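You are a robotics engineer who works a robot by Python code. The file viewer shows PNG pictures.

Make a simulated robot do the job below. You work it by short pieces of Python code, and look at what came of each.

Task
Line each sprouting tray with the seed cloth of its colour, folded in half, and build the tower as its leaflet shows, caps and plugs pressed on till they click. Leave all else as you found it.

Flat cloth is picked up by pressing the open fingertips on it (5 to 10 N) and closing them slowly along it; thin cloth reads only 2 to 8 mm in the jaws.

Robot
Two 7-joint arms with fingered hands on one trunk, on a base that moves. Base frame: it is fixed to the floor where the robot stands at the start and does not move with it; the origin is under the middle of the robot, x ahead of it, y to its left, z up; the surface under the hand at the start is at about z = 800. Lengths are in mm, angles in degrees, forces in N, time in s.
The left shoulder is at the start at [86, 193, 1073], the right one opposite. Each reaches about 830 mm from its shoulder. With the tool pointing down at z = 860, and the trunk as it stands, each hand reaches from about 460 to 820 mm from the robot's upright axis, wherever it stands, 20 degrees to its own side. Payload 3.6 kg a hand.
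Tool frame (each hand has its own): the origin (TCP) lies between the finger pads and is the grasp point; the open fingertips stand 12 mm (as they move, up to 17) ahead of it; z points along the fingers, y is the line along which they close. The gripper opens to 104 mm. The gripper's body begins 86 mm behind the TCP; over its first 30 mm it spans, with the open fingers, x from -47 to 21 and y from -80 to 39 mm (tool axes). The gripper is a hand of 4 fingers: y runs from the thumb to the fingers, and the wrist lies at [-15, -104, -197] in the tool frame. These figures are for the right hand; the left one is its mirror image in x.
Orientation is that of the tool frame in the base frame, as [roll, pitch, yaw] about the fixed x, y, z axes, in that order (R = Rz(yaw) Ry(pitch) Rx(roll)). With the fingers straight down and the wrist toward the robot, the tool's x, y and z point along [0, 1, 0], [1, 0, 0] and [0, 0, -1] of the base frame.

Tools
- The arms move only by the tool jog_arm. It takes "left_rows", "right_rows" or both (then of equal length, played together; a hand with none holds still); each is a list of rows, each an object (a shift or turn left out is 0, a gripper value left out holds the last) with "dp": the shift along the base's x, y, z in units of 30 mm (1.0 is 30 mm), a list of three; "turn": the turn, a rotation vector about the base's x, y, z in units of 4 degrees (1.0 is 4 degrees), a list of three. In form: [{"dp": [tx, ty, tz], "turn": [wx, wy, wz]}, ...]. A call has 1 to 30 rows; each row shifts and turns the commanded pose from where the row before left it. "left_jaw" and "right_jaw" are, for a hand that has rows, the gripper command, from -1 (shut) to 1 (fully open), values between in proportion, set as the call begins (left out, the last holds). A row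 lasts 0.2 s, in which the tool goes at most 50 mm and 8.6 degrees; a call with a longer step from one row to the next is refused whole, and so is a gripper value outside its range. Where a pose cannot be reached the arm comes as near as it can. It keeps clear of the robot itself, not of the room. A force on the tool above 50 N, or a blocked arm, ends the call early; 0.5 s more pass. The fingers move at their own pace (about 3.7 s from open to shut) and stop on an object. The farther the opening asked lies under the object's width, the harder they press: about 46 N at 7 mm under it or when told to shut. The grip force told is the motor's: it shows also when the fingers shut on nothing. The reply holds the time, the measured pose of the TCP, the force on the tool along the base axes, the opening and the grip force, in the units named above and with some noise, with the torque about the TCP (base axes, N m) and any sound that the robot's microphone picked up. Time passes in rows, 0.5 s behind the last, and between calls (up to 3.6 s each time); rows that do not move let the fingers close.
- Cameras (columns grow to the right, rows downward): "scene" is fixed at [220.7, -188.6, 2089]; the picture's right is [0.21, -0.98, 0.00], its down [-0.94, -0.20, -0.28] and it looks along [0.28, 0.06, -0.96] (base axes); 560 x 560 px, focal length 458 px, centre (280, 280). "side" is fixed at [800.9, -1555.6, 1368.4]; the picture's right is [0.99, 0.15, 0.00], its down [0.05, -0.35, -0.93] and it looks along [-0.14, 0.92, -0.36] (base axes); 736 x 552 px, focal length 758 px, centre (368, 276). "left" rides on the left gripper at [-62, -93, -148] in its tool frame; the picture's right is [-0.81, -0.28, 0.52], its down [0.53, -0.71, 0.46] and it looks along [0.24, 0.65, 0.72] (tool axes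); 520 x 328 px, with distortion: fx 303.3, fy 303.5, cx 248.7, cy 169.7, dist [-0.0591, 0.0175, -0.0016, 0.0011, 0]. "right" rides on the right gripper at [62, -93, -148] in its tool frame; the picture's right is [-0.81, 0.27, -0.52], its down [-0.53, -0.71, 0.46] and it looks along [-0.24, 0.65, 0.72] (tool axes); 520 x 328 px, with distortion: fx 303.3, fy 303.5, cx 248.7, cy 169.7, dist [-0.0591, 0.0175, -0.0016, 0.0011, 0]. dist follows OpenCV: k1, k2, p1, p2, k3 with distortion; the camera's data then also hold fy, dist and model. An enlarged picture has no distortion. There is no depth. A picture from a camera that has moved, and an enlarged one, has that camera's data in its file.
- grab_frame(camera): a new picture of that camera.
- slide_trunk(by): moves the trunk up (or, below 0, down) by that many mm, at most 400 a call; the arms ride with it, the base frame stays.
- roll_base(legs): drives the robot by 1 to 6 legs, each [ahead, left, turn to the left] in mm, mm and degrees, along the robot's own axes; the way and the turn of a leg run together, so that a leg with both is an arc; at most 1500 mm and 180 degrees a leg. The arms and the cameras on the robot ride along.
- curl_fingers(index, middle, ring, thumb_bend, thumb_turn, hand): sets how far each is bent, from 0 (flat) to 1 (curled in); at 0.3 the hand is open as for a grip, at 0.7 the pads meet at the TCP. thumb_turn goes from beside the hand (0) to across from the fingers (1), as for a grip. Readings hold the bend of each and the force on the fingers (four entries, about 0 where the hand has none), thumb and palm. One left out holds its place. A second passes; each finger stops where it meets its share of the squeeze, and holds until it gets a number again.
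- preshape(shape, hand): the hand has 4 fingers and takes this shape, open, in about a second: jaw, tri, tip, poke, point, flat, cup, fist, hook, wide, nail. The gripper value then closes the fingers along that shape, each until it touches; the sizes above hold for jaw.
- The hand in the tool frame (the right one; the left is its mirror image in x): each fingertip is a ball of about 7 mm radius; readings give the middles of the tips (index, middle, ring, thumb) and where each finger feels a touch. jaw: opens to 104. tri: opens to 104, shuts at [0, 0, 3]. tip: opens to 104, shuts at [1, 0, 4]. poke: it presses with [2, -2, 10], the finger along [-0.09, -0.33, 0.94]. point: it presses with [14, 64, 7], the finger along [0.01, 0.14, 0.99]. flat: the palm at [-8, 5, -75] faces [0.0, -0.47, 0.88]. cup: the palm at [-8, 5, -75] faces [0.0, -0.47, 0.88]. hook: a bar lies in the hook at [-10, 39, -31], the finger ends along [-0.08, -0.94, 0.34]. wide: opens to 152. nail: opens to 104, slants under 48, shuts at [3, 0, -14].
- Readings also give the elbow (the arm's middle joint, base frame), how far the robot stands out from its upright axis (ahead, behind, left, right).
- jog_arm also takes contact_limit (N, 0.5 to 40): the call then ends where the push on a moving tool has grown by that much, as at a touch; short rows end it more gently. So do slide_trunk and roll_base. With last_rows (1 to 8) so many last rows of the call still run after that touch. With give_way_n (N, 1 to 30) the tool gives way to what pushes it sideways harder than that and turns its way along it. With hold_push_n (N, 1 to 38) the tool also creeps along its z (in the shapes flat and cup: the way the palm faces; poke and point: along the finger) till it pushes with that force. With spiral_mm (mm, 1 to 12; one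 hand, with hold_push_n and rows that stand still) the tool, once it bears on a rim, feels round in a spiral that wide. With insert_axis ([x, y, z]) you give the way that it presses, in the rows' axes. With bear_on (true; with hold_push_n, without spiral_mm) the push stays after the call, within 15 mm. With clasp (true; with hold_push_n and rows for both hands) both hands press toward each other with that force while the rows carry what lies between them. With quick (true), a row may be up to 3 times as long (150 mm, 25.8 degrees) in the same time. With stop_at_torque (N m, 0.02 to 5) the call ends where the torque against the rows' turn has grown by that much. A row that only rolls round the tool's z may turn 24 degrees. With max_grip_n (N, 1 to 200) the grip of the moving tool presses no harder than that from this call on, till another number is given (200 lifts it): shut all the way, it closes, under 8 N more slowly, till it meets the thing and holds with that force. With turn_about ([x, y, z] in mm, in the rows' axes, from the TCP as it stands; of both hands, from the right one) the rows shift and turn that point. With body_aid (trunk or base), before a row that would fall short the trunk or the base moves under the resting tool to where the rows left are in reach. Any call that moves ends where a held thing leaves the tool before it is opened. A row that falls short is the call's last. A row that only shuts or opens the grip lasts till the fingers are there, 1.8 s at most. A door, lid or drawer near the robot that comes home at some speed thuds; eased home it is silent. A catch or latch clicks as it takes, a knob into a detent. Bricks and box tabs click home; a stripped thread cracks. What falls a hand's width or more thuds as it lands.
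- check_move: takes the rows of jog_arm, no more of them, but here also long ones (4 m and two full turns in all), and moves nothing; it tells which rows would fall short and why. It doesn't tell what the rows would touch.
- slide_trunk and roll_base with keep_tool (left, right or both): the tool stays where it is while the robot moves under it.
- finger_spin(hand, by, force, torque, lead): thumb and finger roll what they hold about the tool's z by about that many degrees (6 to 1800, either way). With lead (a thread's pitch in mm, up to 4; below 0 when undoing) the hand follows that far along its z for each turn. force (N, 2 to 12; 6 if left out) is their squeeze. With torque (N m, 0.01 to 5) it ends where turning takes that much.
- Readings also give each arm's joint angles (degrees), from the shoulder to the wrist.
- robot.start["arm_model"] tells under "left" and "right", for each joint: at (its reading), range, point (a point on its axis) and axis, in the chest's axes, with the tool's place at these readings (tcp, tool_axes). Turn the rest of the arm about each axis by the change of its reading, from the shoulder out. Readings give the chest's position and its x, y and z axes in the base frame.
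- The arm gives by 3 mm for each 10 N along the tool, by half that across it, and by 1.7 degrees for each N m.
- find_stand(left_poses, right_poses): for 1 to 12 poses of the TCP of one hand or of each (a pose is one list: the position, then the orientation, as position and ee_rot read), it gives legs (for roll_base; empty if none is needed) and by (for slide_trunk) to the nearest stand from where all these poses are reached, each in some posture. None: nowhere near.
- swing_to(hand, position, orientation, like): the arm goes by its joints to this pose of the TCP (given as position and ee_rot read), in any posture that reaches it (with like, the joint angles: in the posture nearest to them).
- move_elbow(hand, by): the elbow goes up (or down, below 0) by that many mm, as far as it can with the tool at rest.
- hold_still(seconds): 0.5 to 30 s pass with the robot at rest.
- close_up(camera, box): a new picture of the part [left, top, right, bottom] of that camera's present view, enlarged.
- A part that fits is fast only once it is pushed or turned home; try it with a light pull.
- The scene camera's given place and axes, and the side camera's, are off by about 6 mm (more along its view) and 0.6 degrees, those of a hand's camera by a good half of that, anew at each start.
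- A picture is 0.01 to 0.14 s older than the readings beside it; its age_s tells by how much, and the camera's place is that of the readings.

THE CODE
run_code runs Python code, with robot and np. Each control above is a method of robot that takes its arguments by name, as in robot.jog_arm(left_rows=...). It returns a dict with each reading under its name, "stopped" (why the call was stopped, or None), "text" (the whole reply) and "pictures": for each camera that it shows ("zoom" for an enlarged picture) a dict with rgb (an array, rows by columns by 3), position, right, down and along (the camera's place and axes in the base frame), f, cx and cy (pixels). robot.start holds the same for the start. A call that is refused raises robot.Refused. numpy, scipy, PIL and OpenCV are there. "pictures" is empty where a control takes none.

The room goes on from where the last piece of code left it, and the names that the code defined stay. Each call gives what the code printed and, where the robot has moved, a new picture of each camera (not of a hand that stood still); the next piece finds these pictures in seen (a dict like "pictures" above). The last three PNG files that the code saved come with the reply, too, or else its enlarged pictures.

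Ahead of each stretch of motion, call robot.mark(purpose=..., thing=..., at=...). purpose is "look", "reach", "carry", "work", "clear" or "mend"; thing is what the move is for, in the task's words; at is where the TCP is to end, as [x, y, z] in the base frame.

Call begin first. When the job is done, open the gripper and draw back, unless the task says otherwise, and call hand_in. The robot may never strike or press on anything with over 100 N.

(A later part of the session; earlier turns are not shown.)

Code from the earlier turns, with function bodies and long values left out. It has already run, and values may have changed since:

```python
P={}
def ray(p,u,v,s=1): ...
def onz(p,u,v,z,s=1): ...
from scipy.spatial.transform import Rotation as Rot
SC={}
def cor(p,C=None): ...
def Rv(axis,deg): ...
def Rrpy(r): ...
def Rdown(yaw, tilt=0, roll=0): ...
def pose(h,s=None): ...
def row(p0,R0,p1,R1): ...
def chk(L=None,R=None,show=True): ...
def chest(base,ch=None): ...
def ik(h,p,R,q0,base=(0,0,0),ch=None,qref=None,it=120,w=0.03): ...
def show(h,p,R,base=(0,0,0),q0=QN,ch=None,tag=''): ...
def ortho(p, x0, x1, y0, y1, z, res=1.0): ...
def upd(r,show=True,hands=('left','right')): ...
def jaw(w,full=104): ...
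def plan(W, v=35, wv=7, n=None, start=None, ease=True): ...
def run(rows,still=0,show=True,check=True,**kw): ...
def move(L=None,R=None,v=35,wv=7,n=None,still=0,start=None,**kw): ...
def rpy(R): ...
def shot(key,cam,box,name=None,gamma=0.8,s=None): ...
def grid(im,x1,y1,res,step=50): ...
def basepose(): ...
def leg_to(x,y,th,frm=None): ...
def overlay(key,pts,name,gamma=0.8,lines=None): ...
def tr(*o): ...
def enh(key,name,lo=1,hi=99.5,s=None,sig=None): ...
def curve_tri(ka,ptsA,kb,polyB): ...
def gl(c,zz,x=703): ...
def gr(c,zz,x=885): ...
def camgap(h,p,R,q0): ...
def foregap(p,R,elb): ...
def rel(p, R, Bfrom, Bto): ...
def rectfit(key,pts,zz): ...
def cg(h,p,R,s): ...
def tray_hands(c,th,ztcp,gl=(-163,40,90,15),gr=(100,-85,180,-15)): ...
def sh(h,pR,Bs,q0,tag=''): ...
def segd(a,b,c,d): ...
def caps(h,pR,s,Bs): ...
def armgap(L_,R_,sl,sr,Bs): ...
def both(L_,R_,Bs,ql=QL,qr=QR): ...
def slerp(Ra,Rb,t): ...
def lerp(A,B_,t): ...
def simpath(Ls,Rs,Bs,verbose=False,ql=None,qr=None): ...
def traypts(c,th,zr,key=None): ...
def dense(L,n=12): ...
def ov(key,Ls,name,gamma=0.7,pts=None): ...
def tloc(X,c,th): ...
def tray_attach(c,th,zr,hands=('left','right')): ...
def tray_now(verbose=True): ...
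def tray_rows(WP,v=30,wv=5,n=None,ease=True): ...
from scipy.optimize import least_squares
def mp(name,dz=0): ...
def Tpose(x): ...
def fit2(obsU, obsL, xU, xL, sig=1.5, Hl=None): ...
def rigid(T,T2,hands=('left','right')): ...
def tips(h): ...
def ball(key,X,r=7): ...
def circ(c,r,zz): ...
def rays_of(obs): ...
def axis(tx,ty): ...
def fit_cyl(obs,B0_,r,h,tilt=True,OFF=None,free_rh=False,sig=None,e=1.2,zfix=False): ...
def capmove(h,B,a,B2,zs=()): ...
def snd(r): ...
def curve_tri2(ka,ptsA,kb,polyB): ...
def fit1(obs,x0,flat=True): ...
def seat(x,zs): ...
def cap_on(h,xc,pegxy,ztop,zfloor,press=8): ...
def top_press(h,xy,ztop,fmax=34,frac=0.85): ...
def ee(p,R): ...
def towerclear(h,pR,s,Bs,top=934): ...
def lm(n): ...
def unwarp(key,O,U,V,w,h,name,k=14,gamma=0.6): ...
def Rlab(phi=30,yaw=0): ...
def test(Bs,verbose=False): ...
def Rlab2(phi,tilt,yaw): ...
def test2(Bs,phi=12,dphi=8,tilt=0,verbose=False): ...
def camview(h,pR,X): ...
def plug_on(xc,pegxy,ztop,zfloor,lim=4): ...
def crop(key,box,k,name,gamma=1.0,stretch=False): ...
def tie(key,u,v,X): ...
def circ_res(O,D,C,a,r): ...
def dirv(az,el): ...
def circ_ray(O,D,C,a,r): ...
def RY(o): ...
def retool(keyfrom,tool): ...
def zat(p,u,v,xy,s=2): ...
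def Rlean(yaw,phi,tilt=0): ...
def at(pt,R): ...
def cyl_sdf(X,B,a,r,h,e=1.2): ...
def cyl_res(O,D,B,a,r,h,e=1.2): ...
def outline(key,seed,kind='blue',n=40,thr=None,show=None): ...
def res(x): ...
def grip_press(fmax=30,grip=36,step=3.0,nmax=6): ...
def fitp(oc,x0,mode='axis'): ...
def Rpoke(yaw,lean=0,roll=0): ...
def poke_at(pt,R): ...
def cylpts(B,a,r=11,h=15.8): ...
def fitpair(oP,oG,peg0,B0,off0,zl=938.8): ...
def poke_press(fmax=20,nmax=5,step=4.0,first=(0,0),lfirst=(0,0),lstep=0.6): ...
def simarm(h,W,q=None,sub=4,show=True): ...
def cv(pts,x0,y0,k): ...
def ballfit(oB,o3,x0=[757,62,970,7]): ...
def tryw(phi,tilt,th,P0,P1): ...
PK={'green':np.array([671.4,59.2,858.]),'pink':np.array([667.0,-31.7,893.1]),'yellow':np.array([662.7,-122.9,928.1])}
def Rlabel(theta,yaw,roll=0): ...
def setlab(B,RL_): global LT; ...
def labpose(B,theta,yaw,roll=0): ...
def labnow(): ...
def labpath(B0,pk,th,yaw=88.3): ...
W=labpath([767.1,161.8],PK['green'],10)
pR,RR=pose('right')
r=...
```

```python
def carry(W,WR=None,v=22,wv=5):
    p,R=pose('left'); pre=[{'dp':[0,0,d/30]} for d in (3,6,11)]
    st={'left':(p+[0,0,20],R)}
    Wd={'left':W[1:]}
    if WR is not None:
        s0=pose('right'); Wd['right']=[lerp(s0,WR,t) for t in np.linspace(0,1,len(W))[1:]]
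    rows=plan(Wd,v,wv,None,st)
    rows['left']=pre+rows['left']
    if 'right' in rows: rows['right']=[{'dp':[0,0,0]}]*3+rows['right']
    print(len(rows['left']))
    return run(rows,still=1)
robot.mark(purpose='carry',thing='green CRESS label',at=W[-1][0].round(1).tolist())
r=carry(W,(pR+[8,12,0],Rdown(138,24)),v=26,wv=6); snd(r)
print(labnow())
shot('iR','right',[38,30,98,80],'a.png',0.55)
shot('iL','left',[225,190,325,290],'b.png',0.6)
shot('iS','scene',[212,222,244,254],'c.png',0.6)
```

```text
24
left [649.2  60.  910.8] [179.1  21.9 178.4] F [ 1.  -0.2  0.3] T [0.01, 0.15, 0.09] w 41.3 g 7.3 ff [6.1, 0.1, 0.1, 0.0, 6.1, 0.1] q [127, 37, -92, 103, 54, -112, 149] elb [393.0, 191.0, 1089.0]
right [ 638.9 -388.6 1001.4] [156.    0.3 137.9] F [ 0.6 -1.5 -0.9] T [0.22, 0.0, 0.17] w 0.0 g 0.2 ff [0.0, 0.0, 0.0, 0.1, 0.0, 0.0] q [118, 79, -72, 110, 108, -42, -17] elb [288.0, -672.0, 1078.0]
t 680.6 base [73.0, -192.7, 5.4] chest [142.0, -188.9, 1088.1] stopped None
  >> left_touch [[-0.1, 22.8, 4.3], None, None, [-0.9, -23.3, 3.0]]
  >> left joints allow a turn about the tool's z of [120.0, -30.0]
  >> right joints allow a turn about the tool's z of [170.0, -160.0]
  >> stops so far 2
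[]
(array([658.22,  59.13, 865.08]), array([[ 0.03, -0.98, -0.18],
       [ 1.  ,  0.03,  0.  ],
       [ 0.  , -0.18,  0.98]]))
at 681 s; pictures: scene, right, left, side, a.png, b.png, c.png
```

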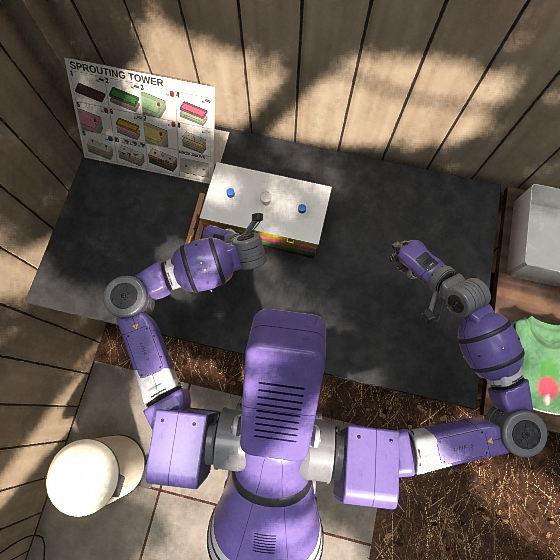

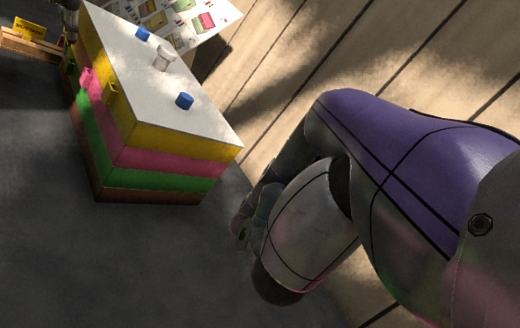

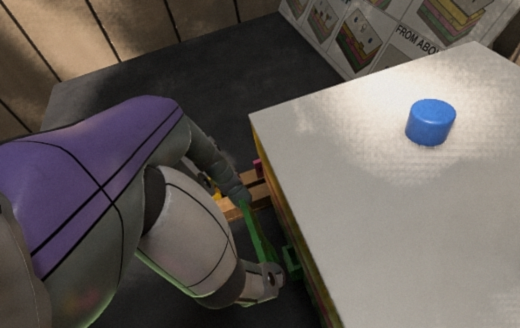

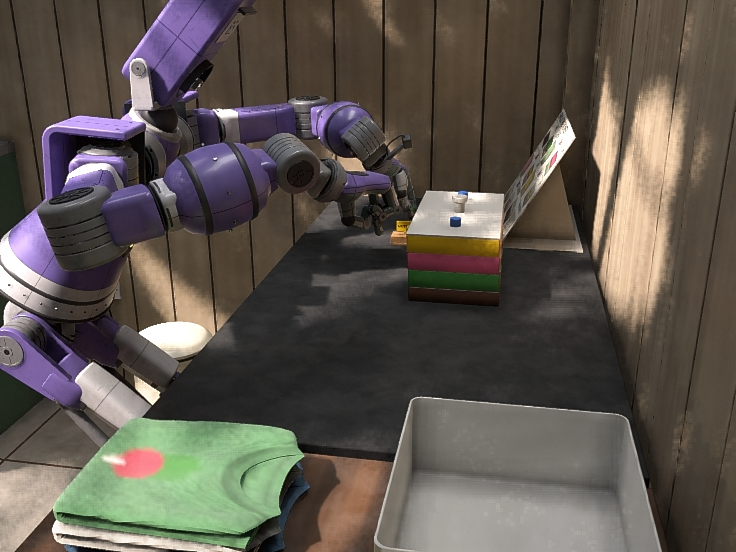

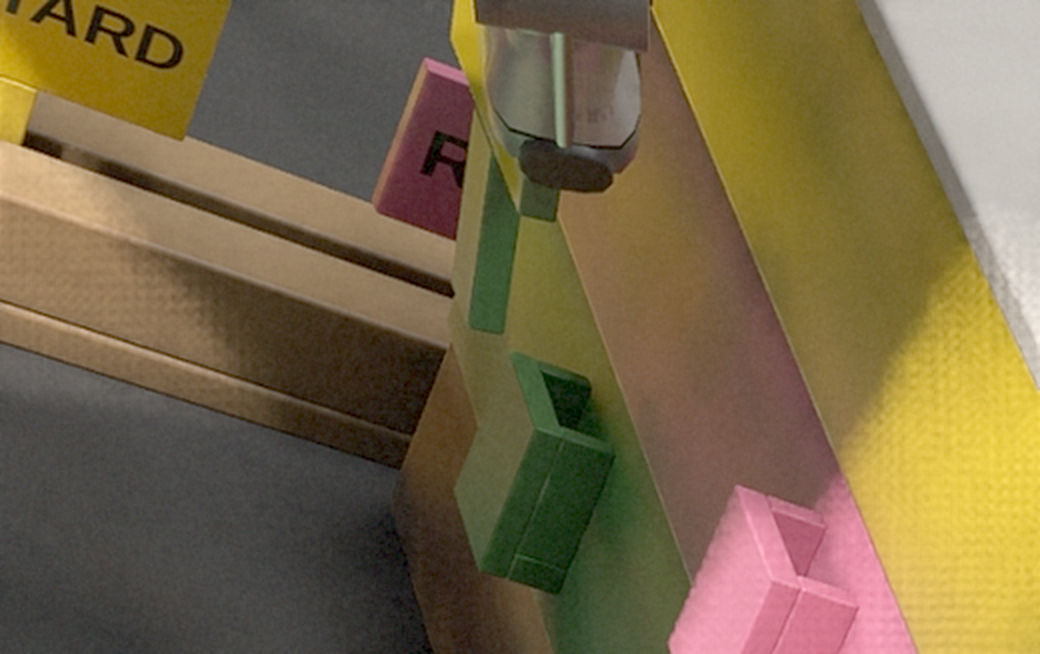

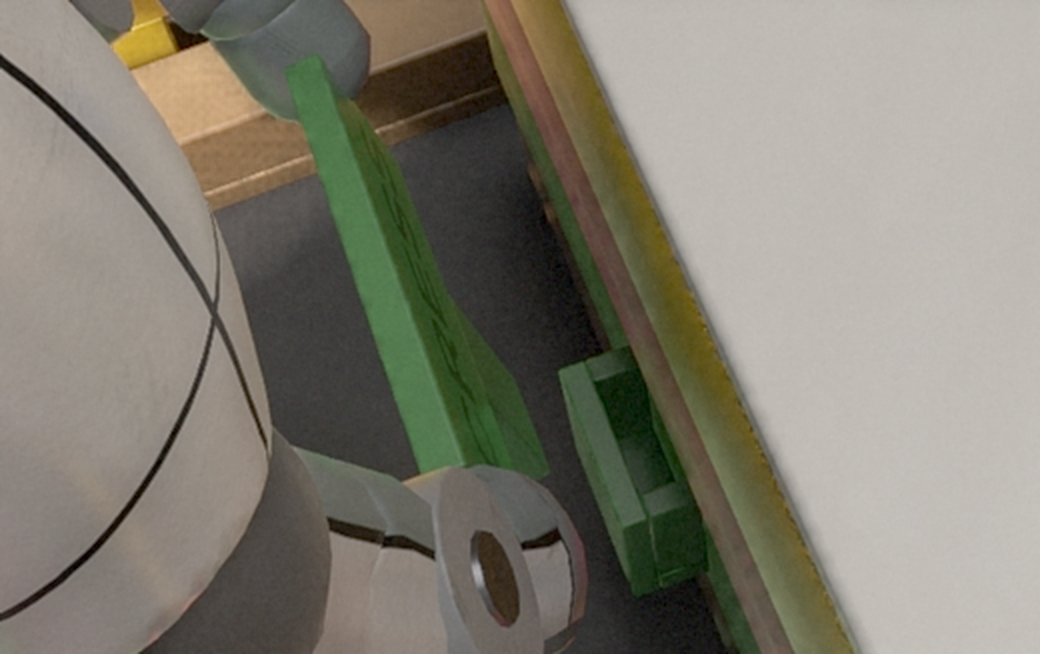

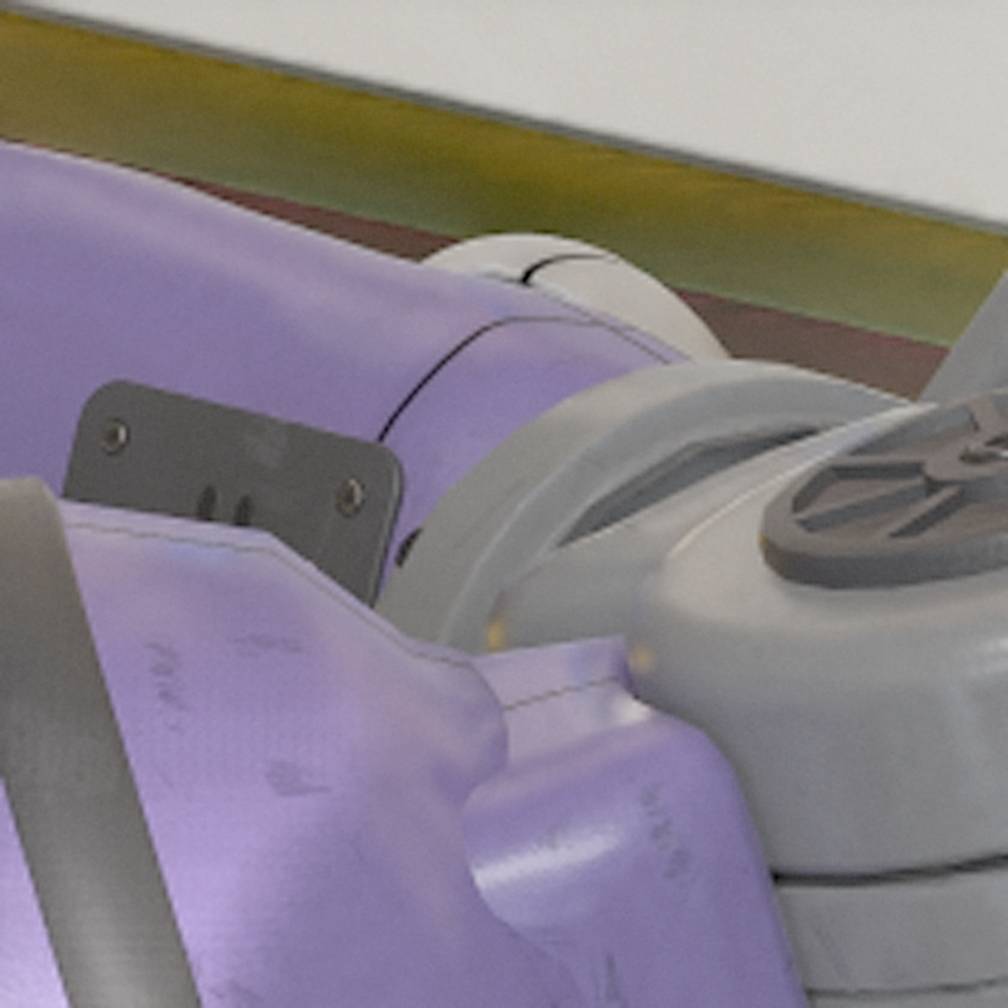

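```python
crop('iR',(400,170,660,600),2,'a.png',0.55,True)
crop('iL',(420,280,740,620),3,'b.png',0.55,True)
```

```text
at 681 s; pictures: a.png, b.png
```

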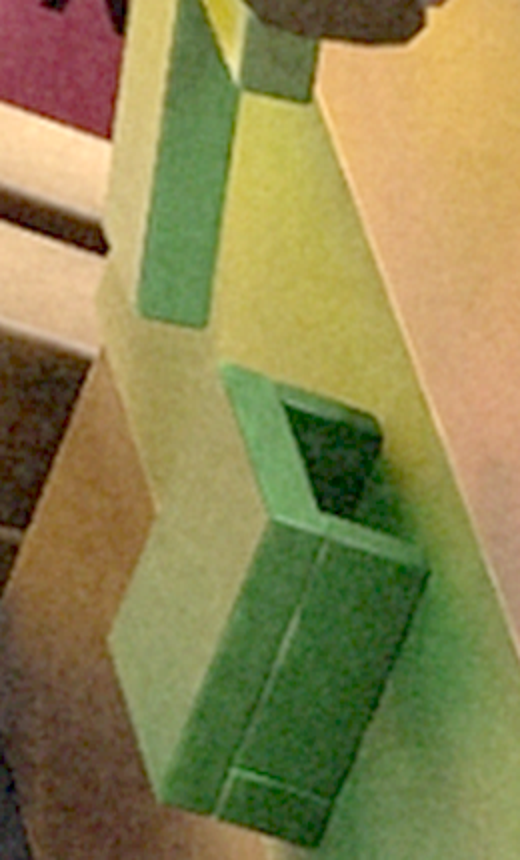

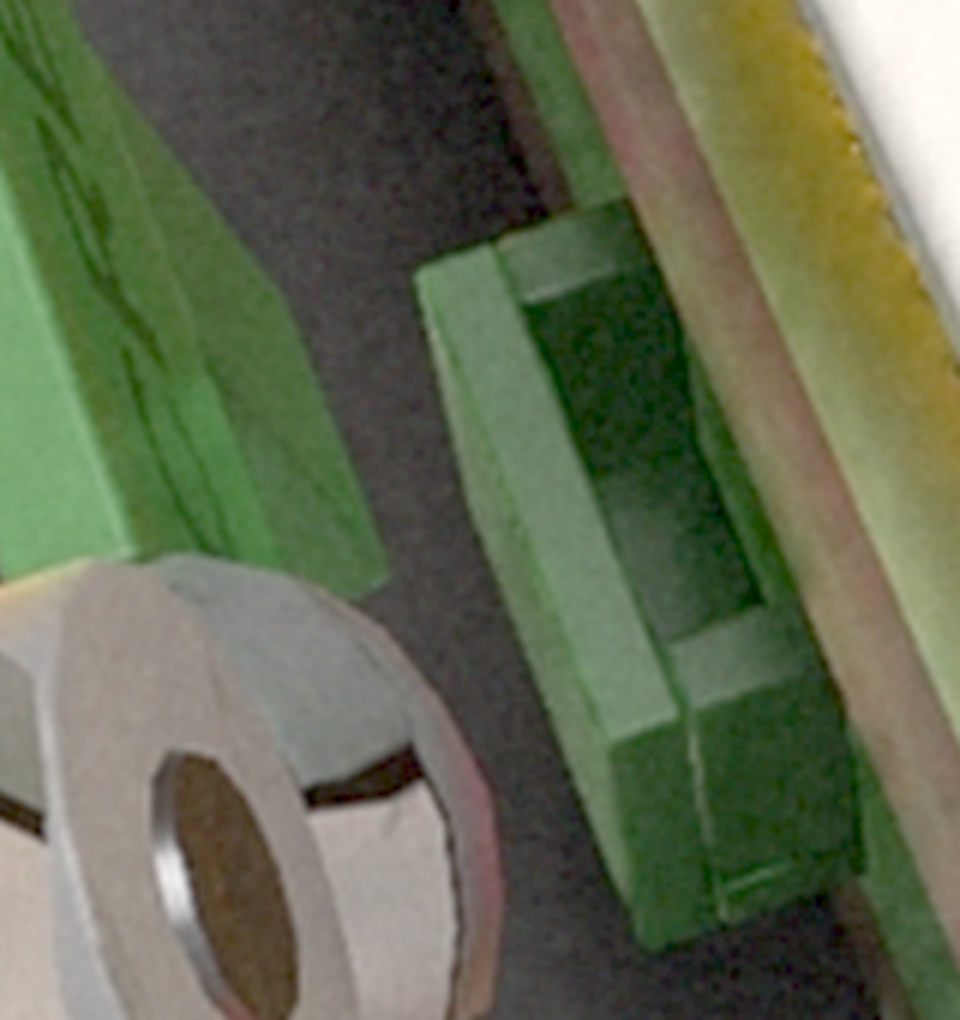

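```python
T2=1.95
PKM={'FL':[-6,10,0],'FR':[-6,-10,0],'BR':[3,-10,0],'BL':[3,10,0],'FRb':[-6,-10,-21.5],'FLb':[-6,10,-21.5],'BRb':[3,-10,-21.5],'iFL':[-3,7,0],'iFR':[-3,-7,0],'iBL':[3,7,0],'iBR':[3,-7,0],'mFL':[-3,10,0],'mFR':[-3,-10,0]}
def LM(n):  # e.g. 's-f' stem bottom, thumb side, front ; 'p+b' plate bottom, index side, back; 't+f' top
    return np.array([{'s':6,'p':23,'t':23,'j':6}[n[0]]*(1 if n[1]=='+' else -1),T2*(1 if n[2]=='f' else -1),{'s':0,'p':24,'t':48,'j':24}[n[0]]])
def perp(key,uv,X):
    o,d=ray(cor(P[key]),uv[0],uv[1],SC[key]); d=np.array(d)/np.linalg.norm(d); w=np.array(X)-o; return w-(w@d)*d
def labfit(pk,opk,olab,wp=1.0):
    Rk=Rv([0,0,1],-1.7); off={}
    for k,o in opk.items():
        E=np.array([perp(k,uv,pk+Rk@np.array(PKM[n],float)) for n,uv in o.items()]); off[k]=E.mean(0); print(k,'off',off[k].round(1),'spread',(E-off[k]).std().round(2))
    B0,Q0=labnow()
    def res(x):
        Q=Rot.from_rotvec(np.radians(x[3:])).as_matrix()@Q0
        return np.concatenate([perp(k,uv,x[:3]+Q@LM(n)-off[k]) for k,o in olab.items() for n,uv in o.items()]+[x[3:]*0.05*wp,(x[:3]-B0)*0.01])
    s=least_squares(res,np.r_[B0,0,0,0],loss='soft_l1',f_scale=0.3); x=s.x; Q=Rot.from_rotvec(np.radians(x[3:])).as_matrix()@Q0
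    e=Rot.from_matrix(Q).as_euler('ZXY',degrees=True)
    print('bottom',x[:3].round(2),'rel pocket',(Rk.T@(x[:3]-pk)).round(2),'yaw,theta,roll',np.round([e[0],-e[1],e[2]],1),'vs model',(x[:3]-B0).round(1),x[3:].round(1))
    print('res',dict(zip([k+':'+n for k,o in olab.items() for n in o],np.linalg.norm(s.fun[:-6].reshape(-1,3),axis=1).round(2).tolist())))
    return x[:3],Q
def cd(d,x0,y0,k): return {n:(x0+u/k,y0+v/k) for n,(u,v) in d.items()}
opk={'iR':cd({'FL':(220,364),'FR':(270,521),'BR':(431,565),'BL':(373,412),'FRb':(158,802),'FLb':(107,640),'BRb':(318,850)},400,170,2),
'iL':cd({'FL':(415,272),'FR':(607,742),'FRb':(640,955),'iFL':(522,306),'iFR':(666,648),'mFL':(495,242)},420,280,3)}
olab={'iR':{**cd({'s-f':(138,317),'s-b':(207,328),'p-f':(241,88),'p-b':(311,102)},400,170,2),'p+f':(451,45)},
'iL':{**cd({'s-b':(389,578),'s+b':(282,295)},420,280,3),'t+f':(286,67),'t+b':(320,55)}}
B,Q=labfit(PK['green'],opk,olab)
```

```text
iR off [-0.4 -0.  -0.3] spread 0.17
iL off [-0.2  4.1  1.7] spread 0.23
bottom [657.91  60.85 865.64] rel pocket [-13.53   1.25   7.64] yaw,theta,roll [89.  10.3  1.3] vs model [-0.3  1.7  0.6] [-1.4 -0.1  0.4]
res {'iR:s-f': 0.2, 'iR:s-b': 0.31, 'iR:p-f': 0.18, 'iR:p-b': 0.1, 'iR:p+f': 0.47, 'iL:s-b': 0.15, 'iL:s+b': 0.1, 'iL:t+f': 0.2, 'iL:t+b': 0.27}
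at 681 s; pictures: none, as the robot has not moved
```

```python
Rk=Rv([0,0,1],-1.7)
setlab(B,Q)
pk=PK['green']
W=[labpose(pk+Rk@[-6,0.3,4.5],12,88.3),labpose(pk+Rk@[-0.4,0,2.5],13,88.3)]
chk(L=W)
robot.mark(purpose='carry',thing='green CRESS label',at=W[-1][0].round(1).tolist())
r=move(L=W,v=4,wv=1.5,contact_limit=3); snd(r); print(labnow()[0]-pk)
shot('iR','right',[48,40,88,72],'a.png',0.5)
shot('iL','left',[240,215,310,285],'b.png',0.5)
```

```text
every row is in reach
left fingertips at the last pose, as now bent (base frame): [[662.0, 86.0, 902.0], [628.0, 55.0, 955.0], [609.0, 53.0, 954.0], [661.0, 29.0, 901.0]]
left [659.7  57.6 904.4] [177.6  24.2 177.4] F [ 0.9 -0.2  0.3] T [0.0, 0.12, 0.07] w 41.3 g 7.2 ff [5.7, 0.0, 0.0, 0.1, 5.7, 0.0] q [126, 36, -93, 102, 51, -110, 150] elb [396.0, 186.0, 1084.0]
t 682.0 base [73.0, -192.7, 5.4] chest [142.0, -188.9, 1088.1] stopped None
  >> left_touch [[-0.8, 23.3, 3.7], None, None, [1.2, -23.3, 2.8]]
  >> left joints allow a turn about the tool's z of [130.0, -30.0]
  >> stops so far 2
[]
[-1.14  0.2   1.66]
at 682 s; pictures: scene, left, side, a.png, b.png
```

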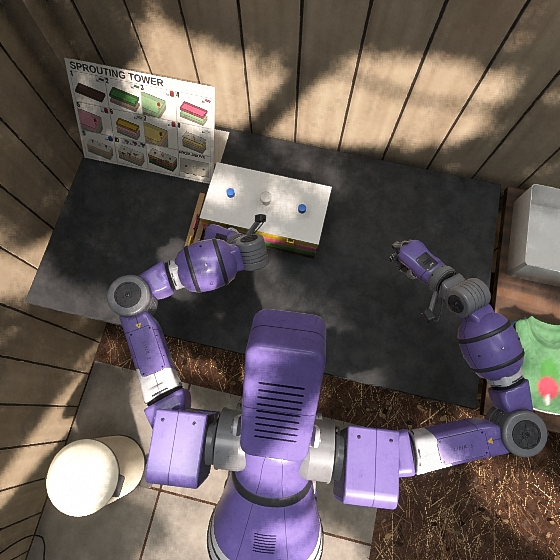

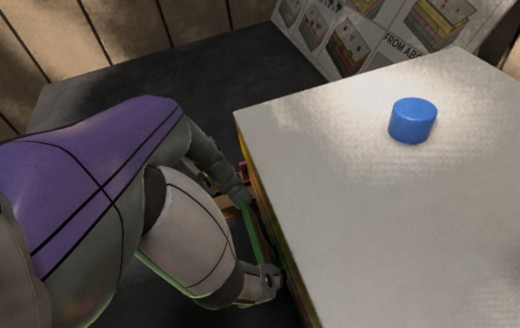

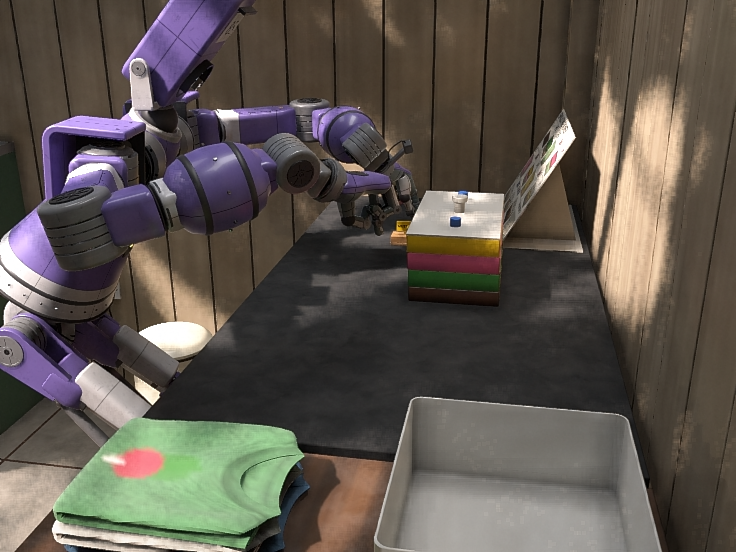

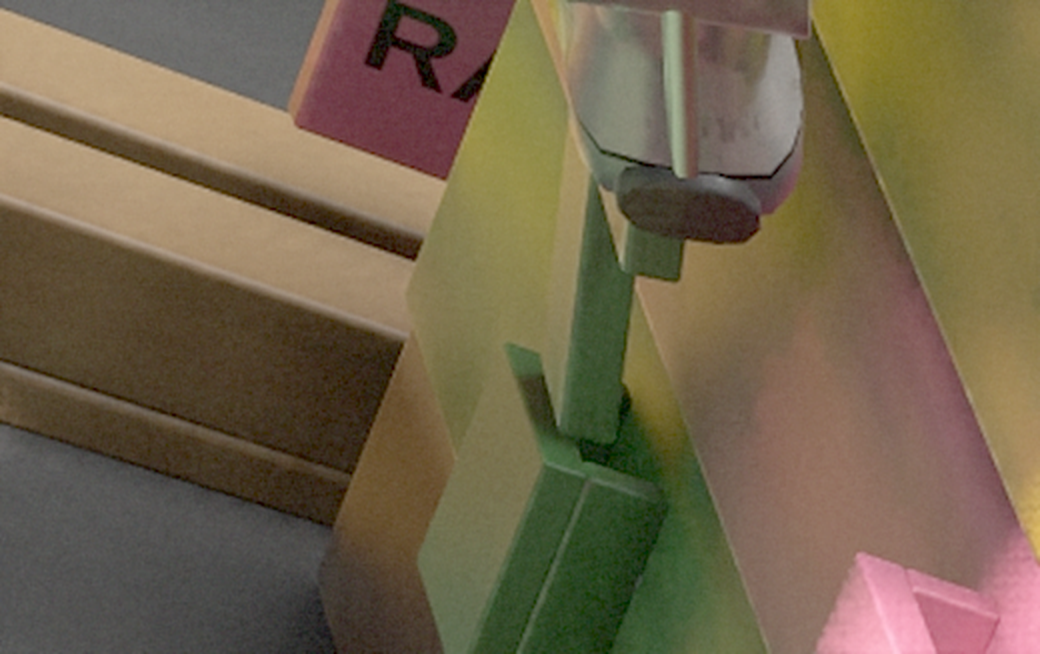

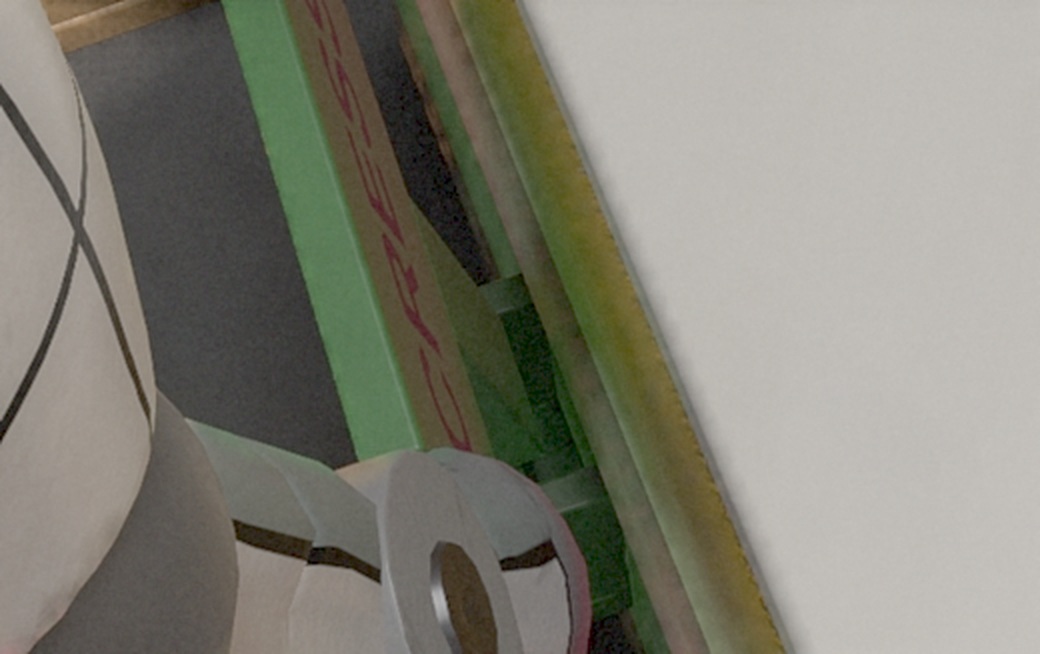

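```python
crop('iR',(480,230,720,530),3,'a.png',0.55,True)
crop('iL',(400,180,680,640),2,'b.png',0.5,True)
```

```text
at 682 s; pictures: a.png, b.png
```

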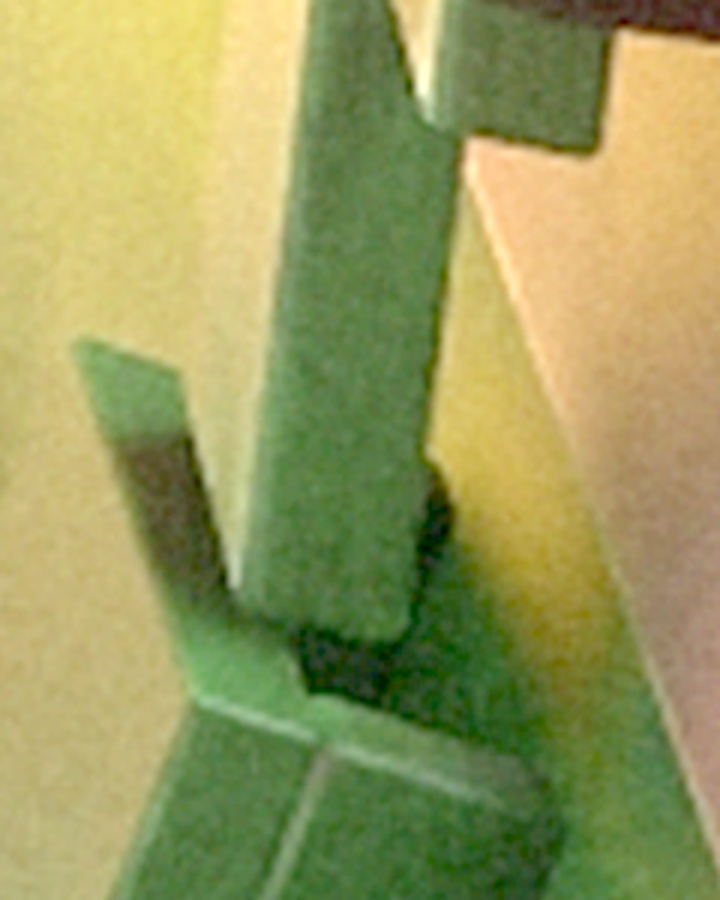

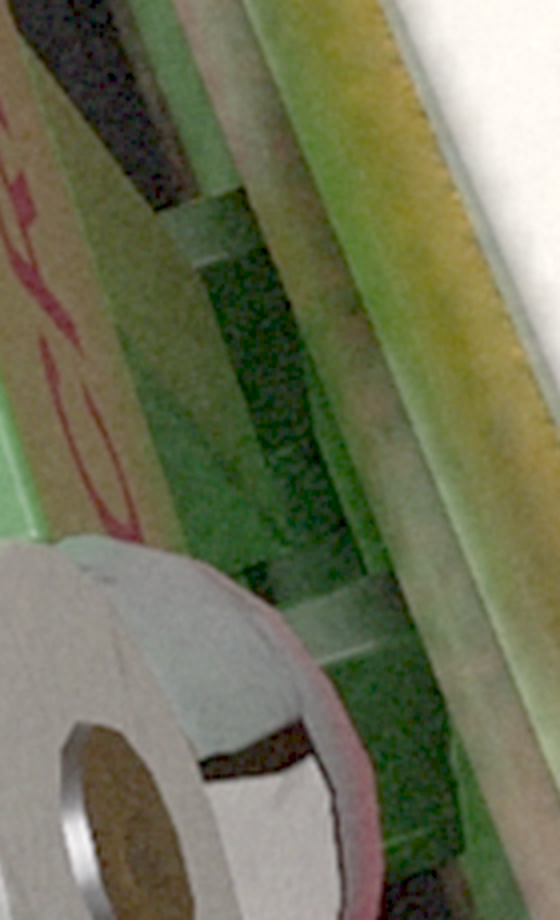

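```python
PKM.update({'oL':[-0.5,10,0]})
opk={'iR':cd({'FL':(72,338),'FR':(197,695),'BR':(568,812),'mFR':(328,745),'iFR':(303,692)},480,230,3),
'iL':{'BRb':(631,606),'iBR':(400+392/2,180+574/2),'BR':(400+417/2,180+632/2)}}
olab={'iR':cd({'s-f':(236,612),'s-b':(404,640),'p-f':(425,125),'p-b':(597,156)},480,230,3),
'iL':cd({'s-b':(293,548),'s+b':(194,272),'j+b':(20,30)},400,180,2)}
B,Q=labfit(PK['green'],opk,olab)
opk['iL']={'BRb':(631,606)}
B,Q=labfit(PK['green'],opk,olab)
```

```text
iR off [-0.5 -0.1 -0.5] spread 0.14
iL off [-0.   4.2  1.7] spread 0.17
bottom [668.99  59.7  859.35] rel pocket [-2.43  0.42  1.35] yaw,theta,roll [85.4 11.6 -1.8] vs model [-1.3  0.3 -0.3] [ 1.7  0.9 -2.5]
res {'iR:s-f': 0.1, 'iR:s-b': 0.09, 'iR:p-f': 0.07, 'iR:p-b': 0.1, 'iL:s-b': 0.24, 'iL:s+b': 0.15, 'iL:j+b': 0.12}
iR off [-0.5 -0.1 -0.5] spread 0.14
iL off [-0.3  4.3  1.6] spread 0.0
bottom [668.8   59.62 859.4 ] rel pocket [-2.61  0.34  1.4 ] yaw,theta,roll [86.  11.8 -1.7] vs model [-1.5  0.2 -0.3] [ 1.7  0.7 -1.9]
res {'iR:s-f': 0.07, 'iR:s-b': 0.1, 'iR:p-f': 0.06, 'iR:p-b': 0.08, 'iL:s-b': 0.06, 'iL:s+b': 0.21, 'iL:j+b': 0.12}
at 682 s; pictures: none, as the robot has not moved
```

```python
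setlab((B+np.array([668.99,59.7,859.35]))/2,Rlabel(12,87.2,-0.8))
W=[labpose(pk+Rk@[0.1,0,1.4],12.5,88),labpose(pk+Rk@[0.2,0,-3],11.7,88.3),labpose(pk+Rk@[0.7,0,-11],9.3,88.3)]
robot.mark(purpose='carry',thing='green CRESS label',at=W[-1][0].round(1).tolist())
r=move(L=W,v=1.8,wv=1.0,contact_limit=2.5); snd(r); print(labnow()[0]-pk)
shot('iR','right',[48,40,88,72],'a.png',0.5)
shot('iL','left',[225,190,325,290],'b.png',0.5)
```

```text
left [665.2  57.8 892.6] [178.7  22.2 178.5] F [0.8 0.  0.2] T [-0.01, 0.12, 0.06] w 41.3 g 7.3 ff [6.4, 0.0, 0.0, 0.1, 6.4, 0.0] q [124, 35, -92, 98, 52, -109, 149] elb [400.0, 182.0, 1078.0]
t 684.6 base [73.0, -192.7, 5.4] chest [142.1, -188.9, 1088.1] stopped None
  >> left_touch [[-0.2, 22.7, 4.4], None, None, [-0.7, -21.9, 3.1]]
  >> left joints allow a turn about the tool's z of [120.0, -30.0]
  >> stops so far 2
[]
[  1.37   0.02 -10.75]
at 685 s; pictures: scene, left, side, a.png, b.png
```

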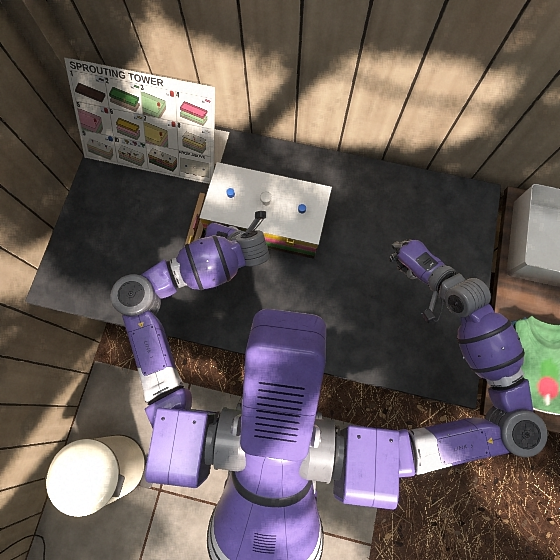

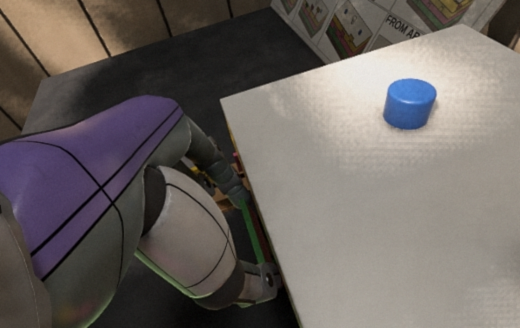

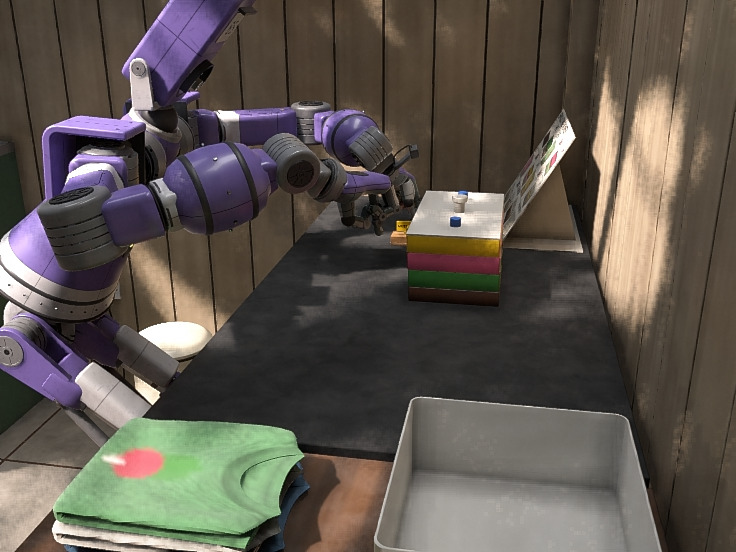

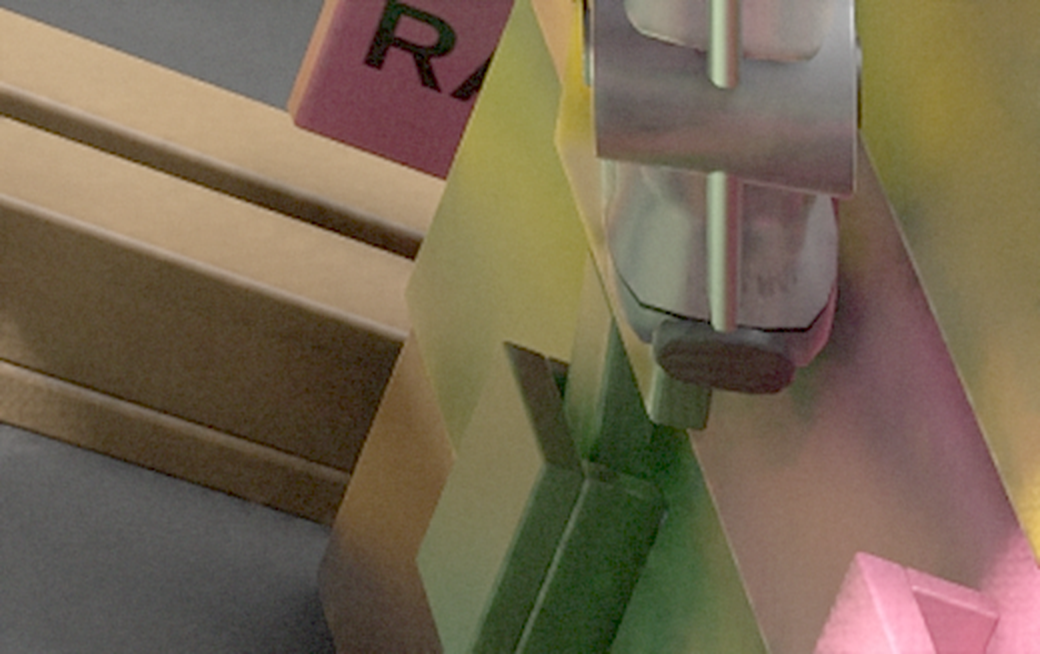

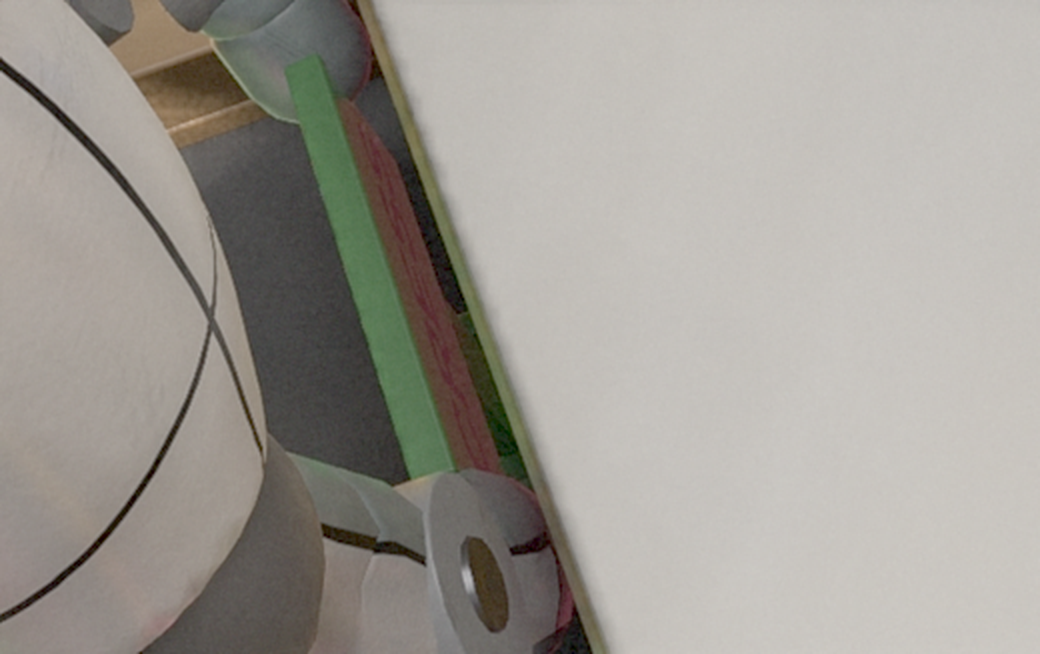

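```python
robot.mark(purpose='clear',thing='green CRESS label',at=(pose('left')[0]+[-1,0,0]).round(1).tolist())
r=upd(robot.jog_arm(left_rows=[{'dp':[0,0,0]}]*2+[{'dp':[-0.5/30,0,0]}],left_jaw=jaw(53)),hands=('left',)); snd(r)
shot('iR','right',[48,40,88,72],'a.png',0.5)
shot('iL','left',[225,190,325,290],'b.png',0.5)
```

```text
left [665.1  57.7 892.5] [178.9  21.8 178.5] F [0.9 0.  0.2] T [-0.01, 0.11, 0.06] w 53.0 g 0.0 ff [0.0, 0.0, 0.0, 0.0, 0.1, 0.0] q [124, 35, -92, 98, 52, -109, 148] elb [400.0, 181.0, 1079.0]
t 686.2 base [73.0, -192.7, 5.4] chest [142.0, -188.9, 1088.1] stopped None
  >> left joints allow a turn about the tool's z of [120.0, -30.0]
  >> stops so far 2
[]
at 686 s; pictures: scene, left, side, a.png, b.png
```

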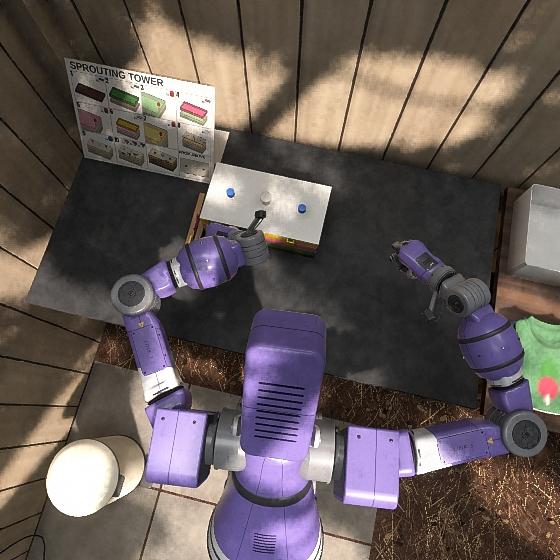

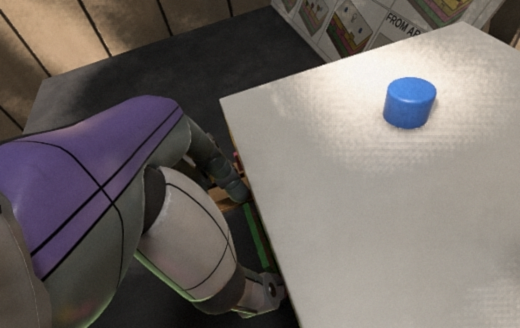

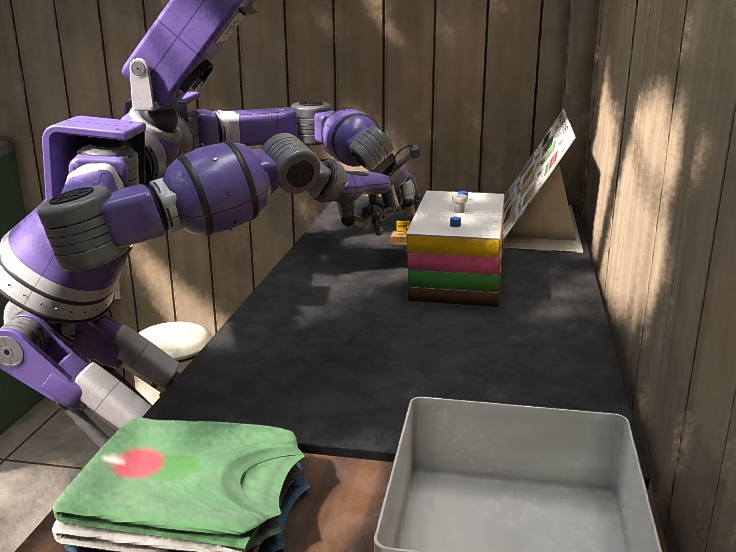

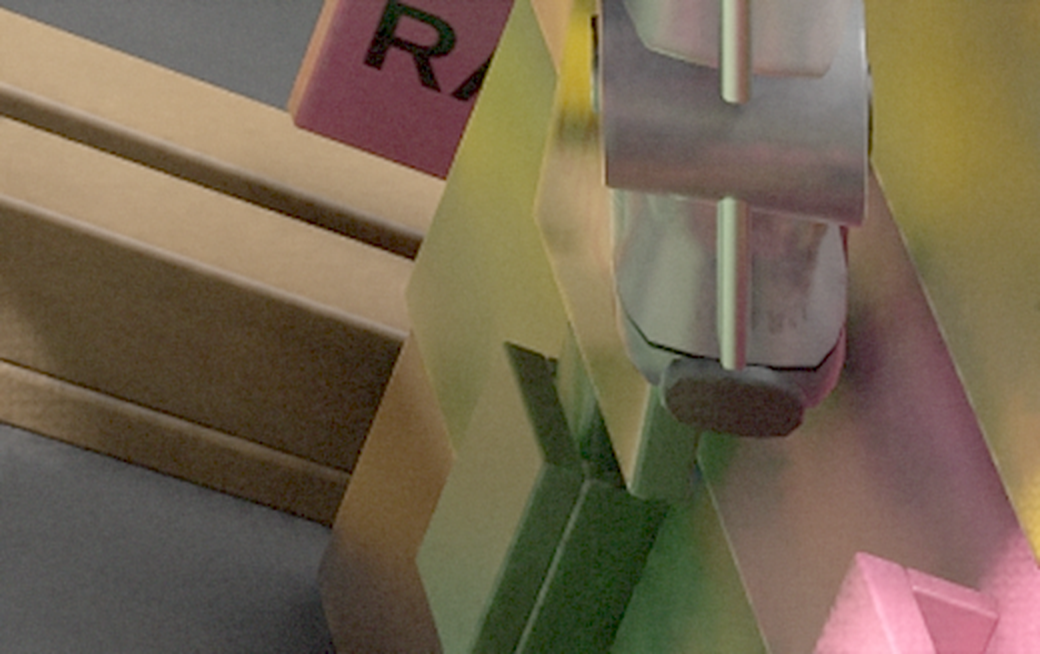

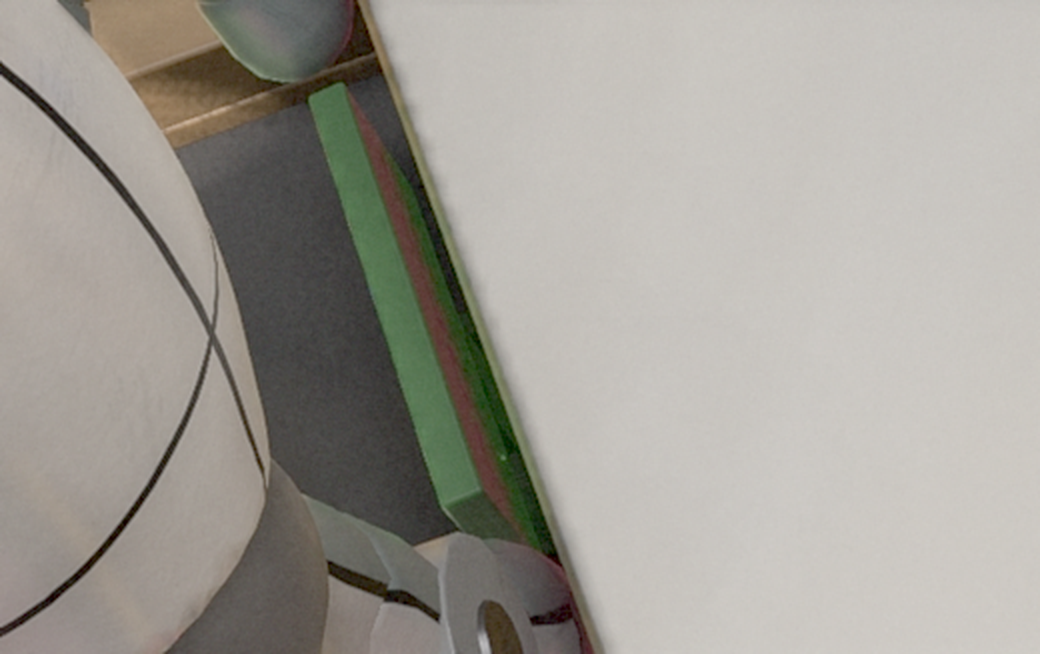

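```python
opk={'iR':cd({'FL':(72,338),'FR':(197,695),'BR':(568,812),'mFR':(328,745),'iFR':(303,692)},480,230,3)}
def labfit2(pk,offs_,olab,B0,Q0):
    def res(x):
        Q=Rot.from_rotvec(np.radians(x[3:])).as_matrix()@Q0
        return np.concatenate([perp(k,uv,x[:3]+Q@LM(n)-np.array(offs_[k])) for k,o in olab.items() for n,uv in o.items()]+[x[3:]*0.03,(x[:3]-B0)*0.01])
    s=least_squares(res,np.r_[B0,0,0,0],loss='soft_l1',f_scale=0.3); x=s.x; Q=Rot.from_rotvec(np.radians(x[3:])).as_matrix()@Q0
    e=Rot.from_matrix(Q).as_euler('ZXY',degrees=True)
    print('bottom rel pocket',(Rk.T@(x[:3]-pk)).round(2),'yaw,theta,roll',np.round([e[0],-e[1],e[2]],1),'rms',s.fun[:-6].std().round(2)); return x[:3],Q
labfit2(pk,{'iR':[-0.5,-0.1,-0.5],'iL':[-0.2,4.2,1.7]},{'iR':{'p-f':(630,491),'p+f':(534,210),'t+f':(557,68)},'iL':{'t+f':(308,94),'t+b':(343,81),'t-f':(441,505),'t-b':(481,489)}},pk+[1,0,-17],Rlabel(6,88.3))
pL,RL=pose('left'); Rg=Rlab2(12,0.5,-0.3)
def backpath(P0):
    pL,RL=pose('left'); z=max(pL[2]+20,915)
    return [(pL+[-14,0,9],RL),(np.array([622,pL[1]*0.75+0.25*110,z]),slerp(RL,Rg,0.07)),(np.array([612,138,(z+915)/2]),slerp(RL,Rg,0.33)),(np.array([P0[0]*0.5+0.5*612,178,908]),slerp(RL,Rg,0.72)),at([P0[0],P0[1]+3,880],Rg),at([P0[0],P0[1],866],Rg)]
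Wb=backpath([696.9,162.8]); chk(L=Wb); q=simarm('left',Wb)
for k,c in (('lbS',[(376,641),(406,646),(318,968),(287,959)]),):
    print([np.round(onz(cor(P[k]),*a,854,1.8),2).tolist() for a in c])
```

```text
bottom rel pocket [  1.96   0.78 -17.74] yaw,theta,roll [88.   8.7 -0.1] rms 2.16
every row is in reach
left fingertips at the last pose, as now bent (base frame): [[730.0, 162.0, 866.0], [692.0, 181.0, 915.0], [689.0, 199.0, 919.0], [662.0, 162.0, 866.0]]
[651.  58. 902.] [130, 35, -97, 102, 57, -109, 152] e0 m6 d425 elb [ 396.  188. 1096.] (-45, 80) {'up': 269, 'fore': 116, 'palm': 24, 'fing': -18, 'cam': 102}
[622.  71. 915.] [132, 42, -96, 112, 57, -109, 148] e0 m6 d385 elb [ 370.  219. 1102.] (-49, 78) {'up': 300, 'fore': 151, 'palm': 55, 'fing': 11, 'cam': 124}
[612. 138. 915.] [118, 62, -79, 119, 47, -94, 113] e0 m6 d356 elb [ 286.  285. 1061.] (-80, 46) {'up': 378, 'fore': 178, 'palm': 59, 'fing': 21, 'cam': 143}
[654. 178. 908.] [106, 66, -63, 101, 60, -67, 59] e0 m6 d427 elb [ 262.  294. 1037.] (-65, 65) {'up': 397, 'fore': 156, 'palm': 47, 'fing': 10, 'cam': 136}
[697. 166. 883.] [103, 55, -57, 79, 76, -64, 18] e0 m6 d499 elb [ 310.  264. 1015.] (-17, 90) {'up': 338, 'fore': 118, 'palm': 21, 'fing': -4, 'cam': 101}
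[697. 163. 869.] [100, 54, -55, 80, 74, -63, 18] e0 m6 d498 elb [ 310.  263. 1006.] (-18, 90) {'up': 336, 'fore': 107, 'palm': 15, 'fing': -7, 'cam': 89}
[[718.84, 165.02, 854.0], [718.94, 161.02, 854.0], [672.88, 160.83, 854.0], [673.29, 165.07, 854.0]]
at 686 s; pictures: scene, side
```

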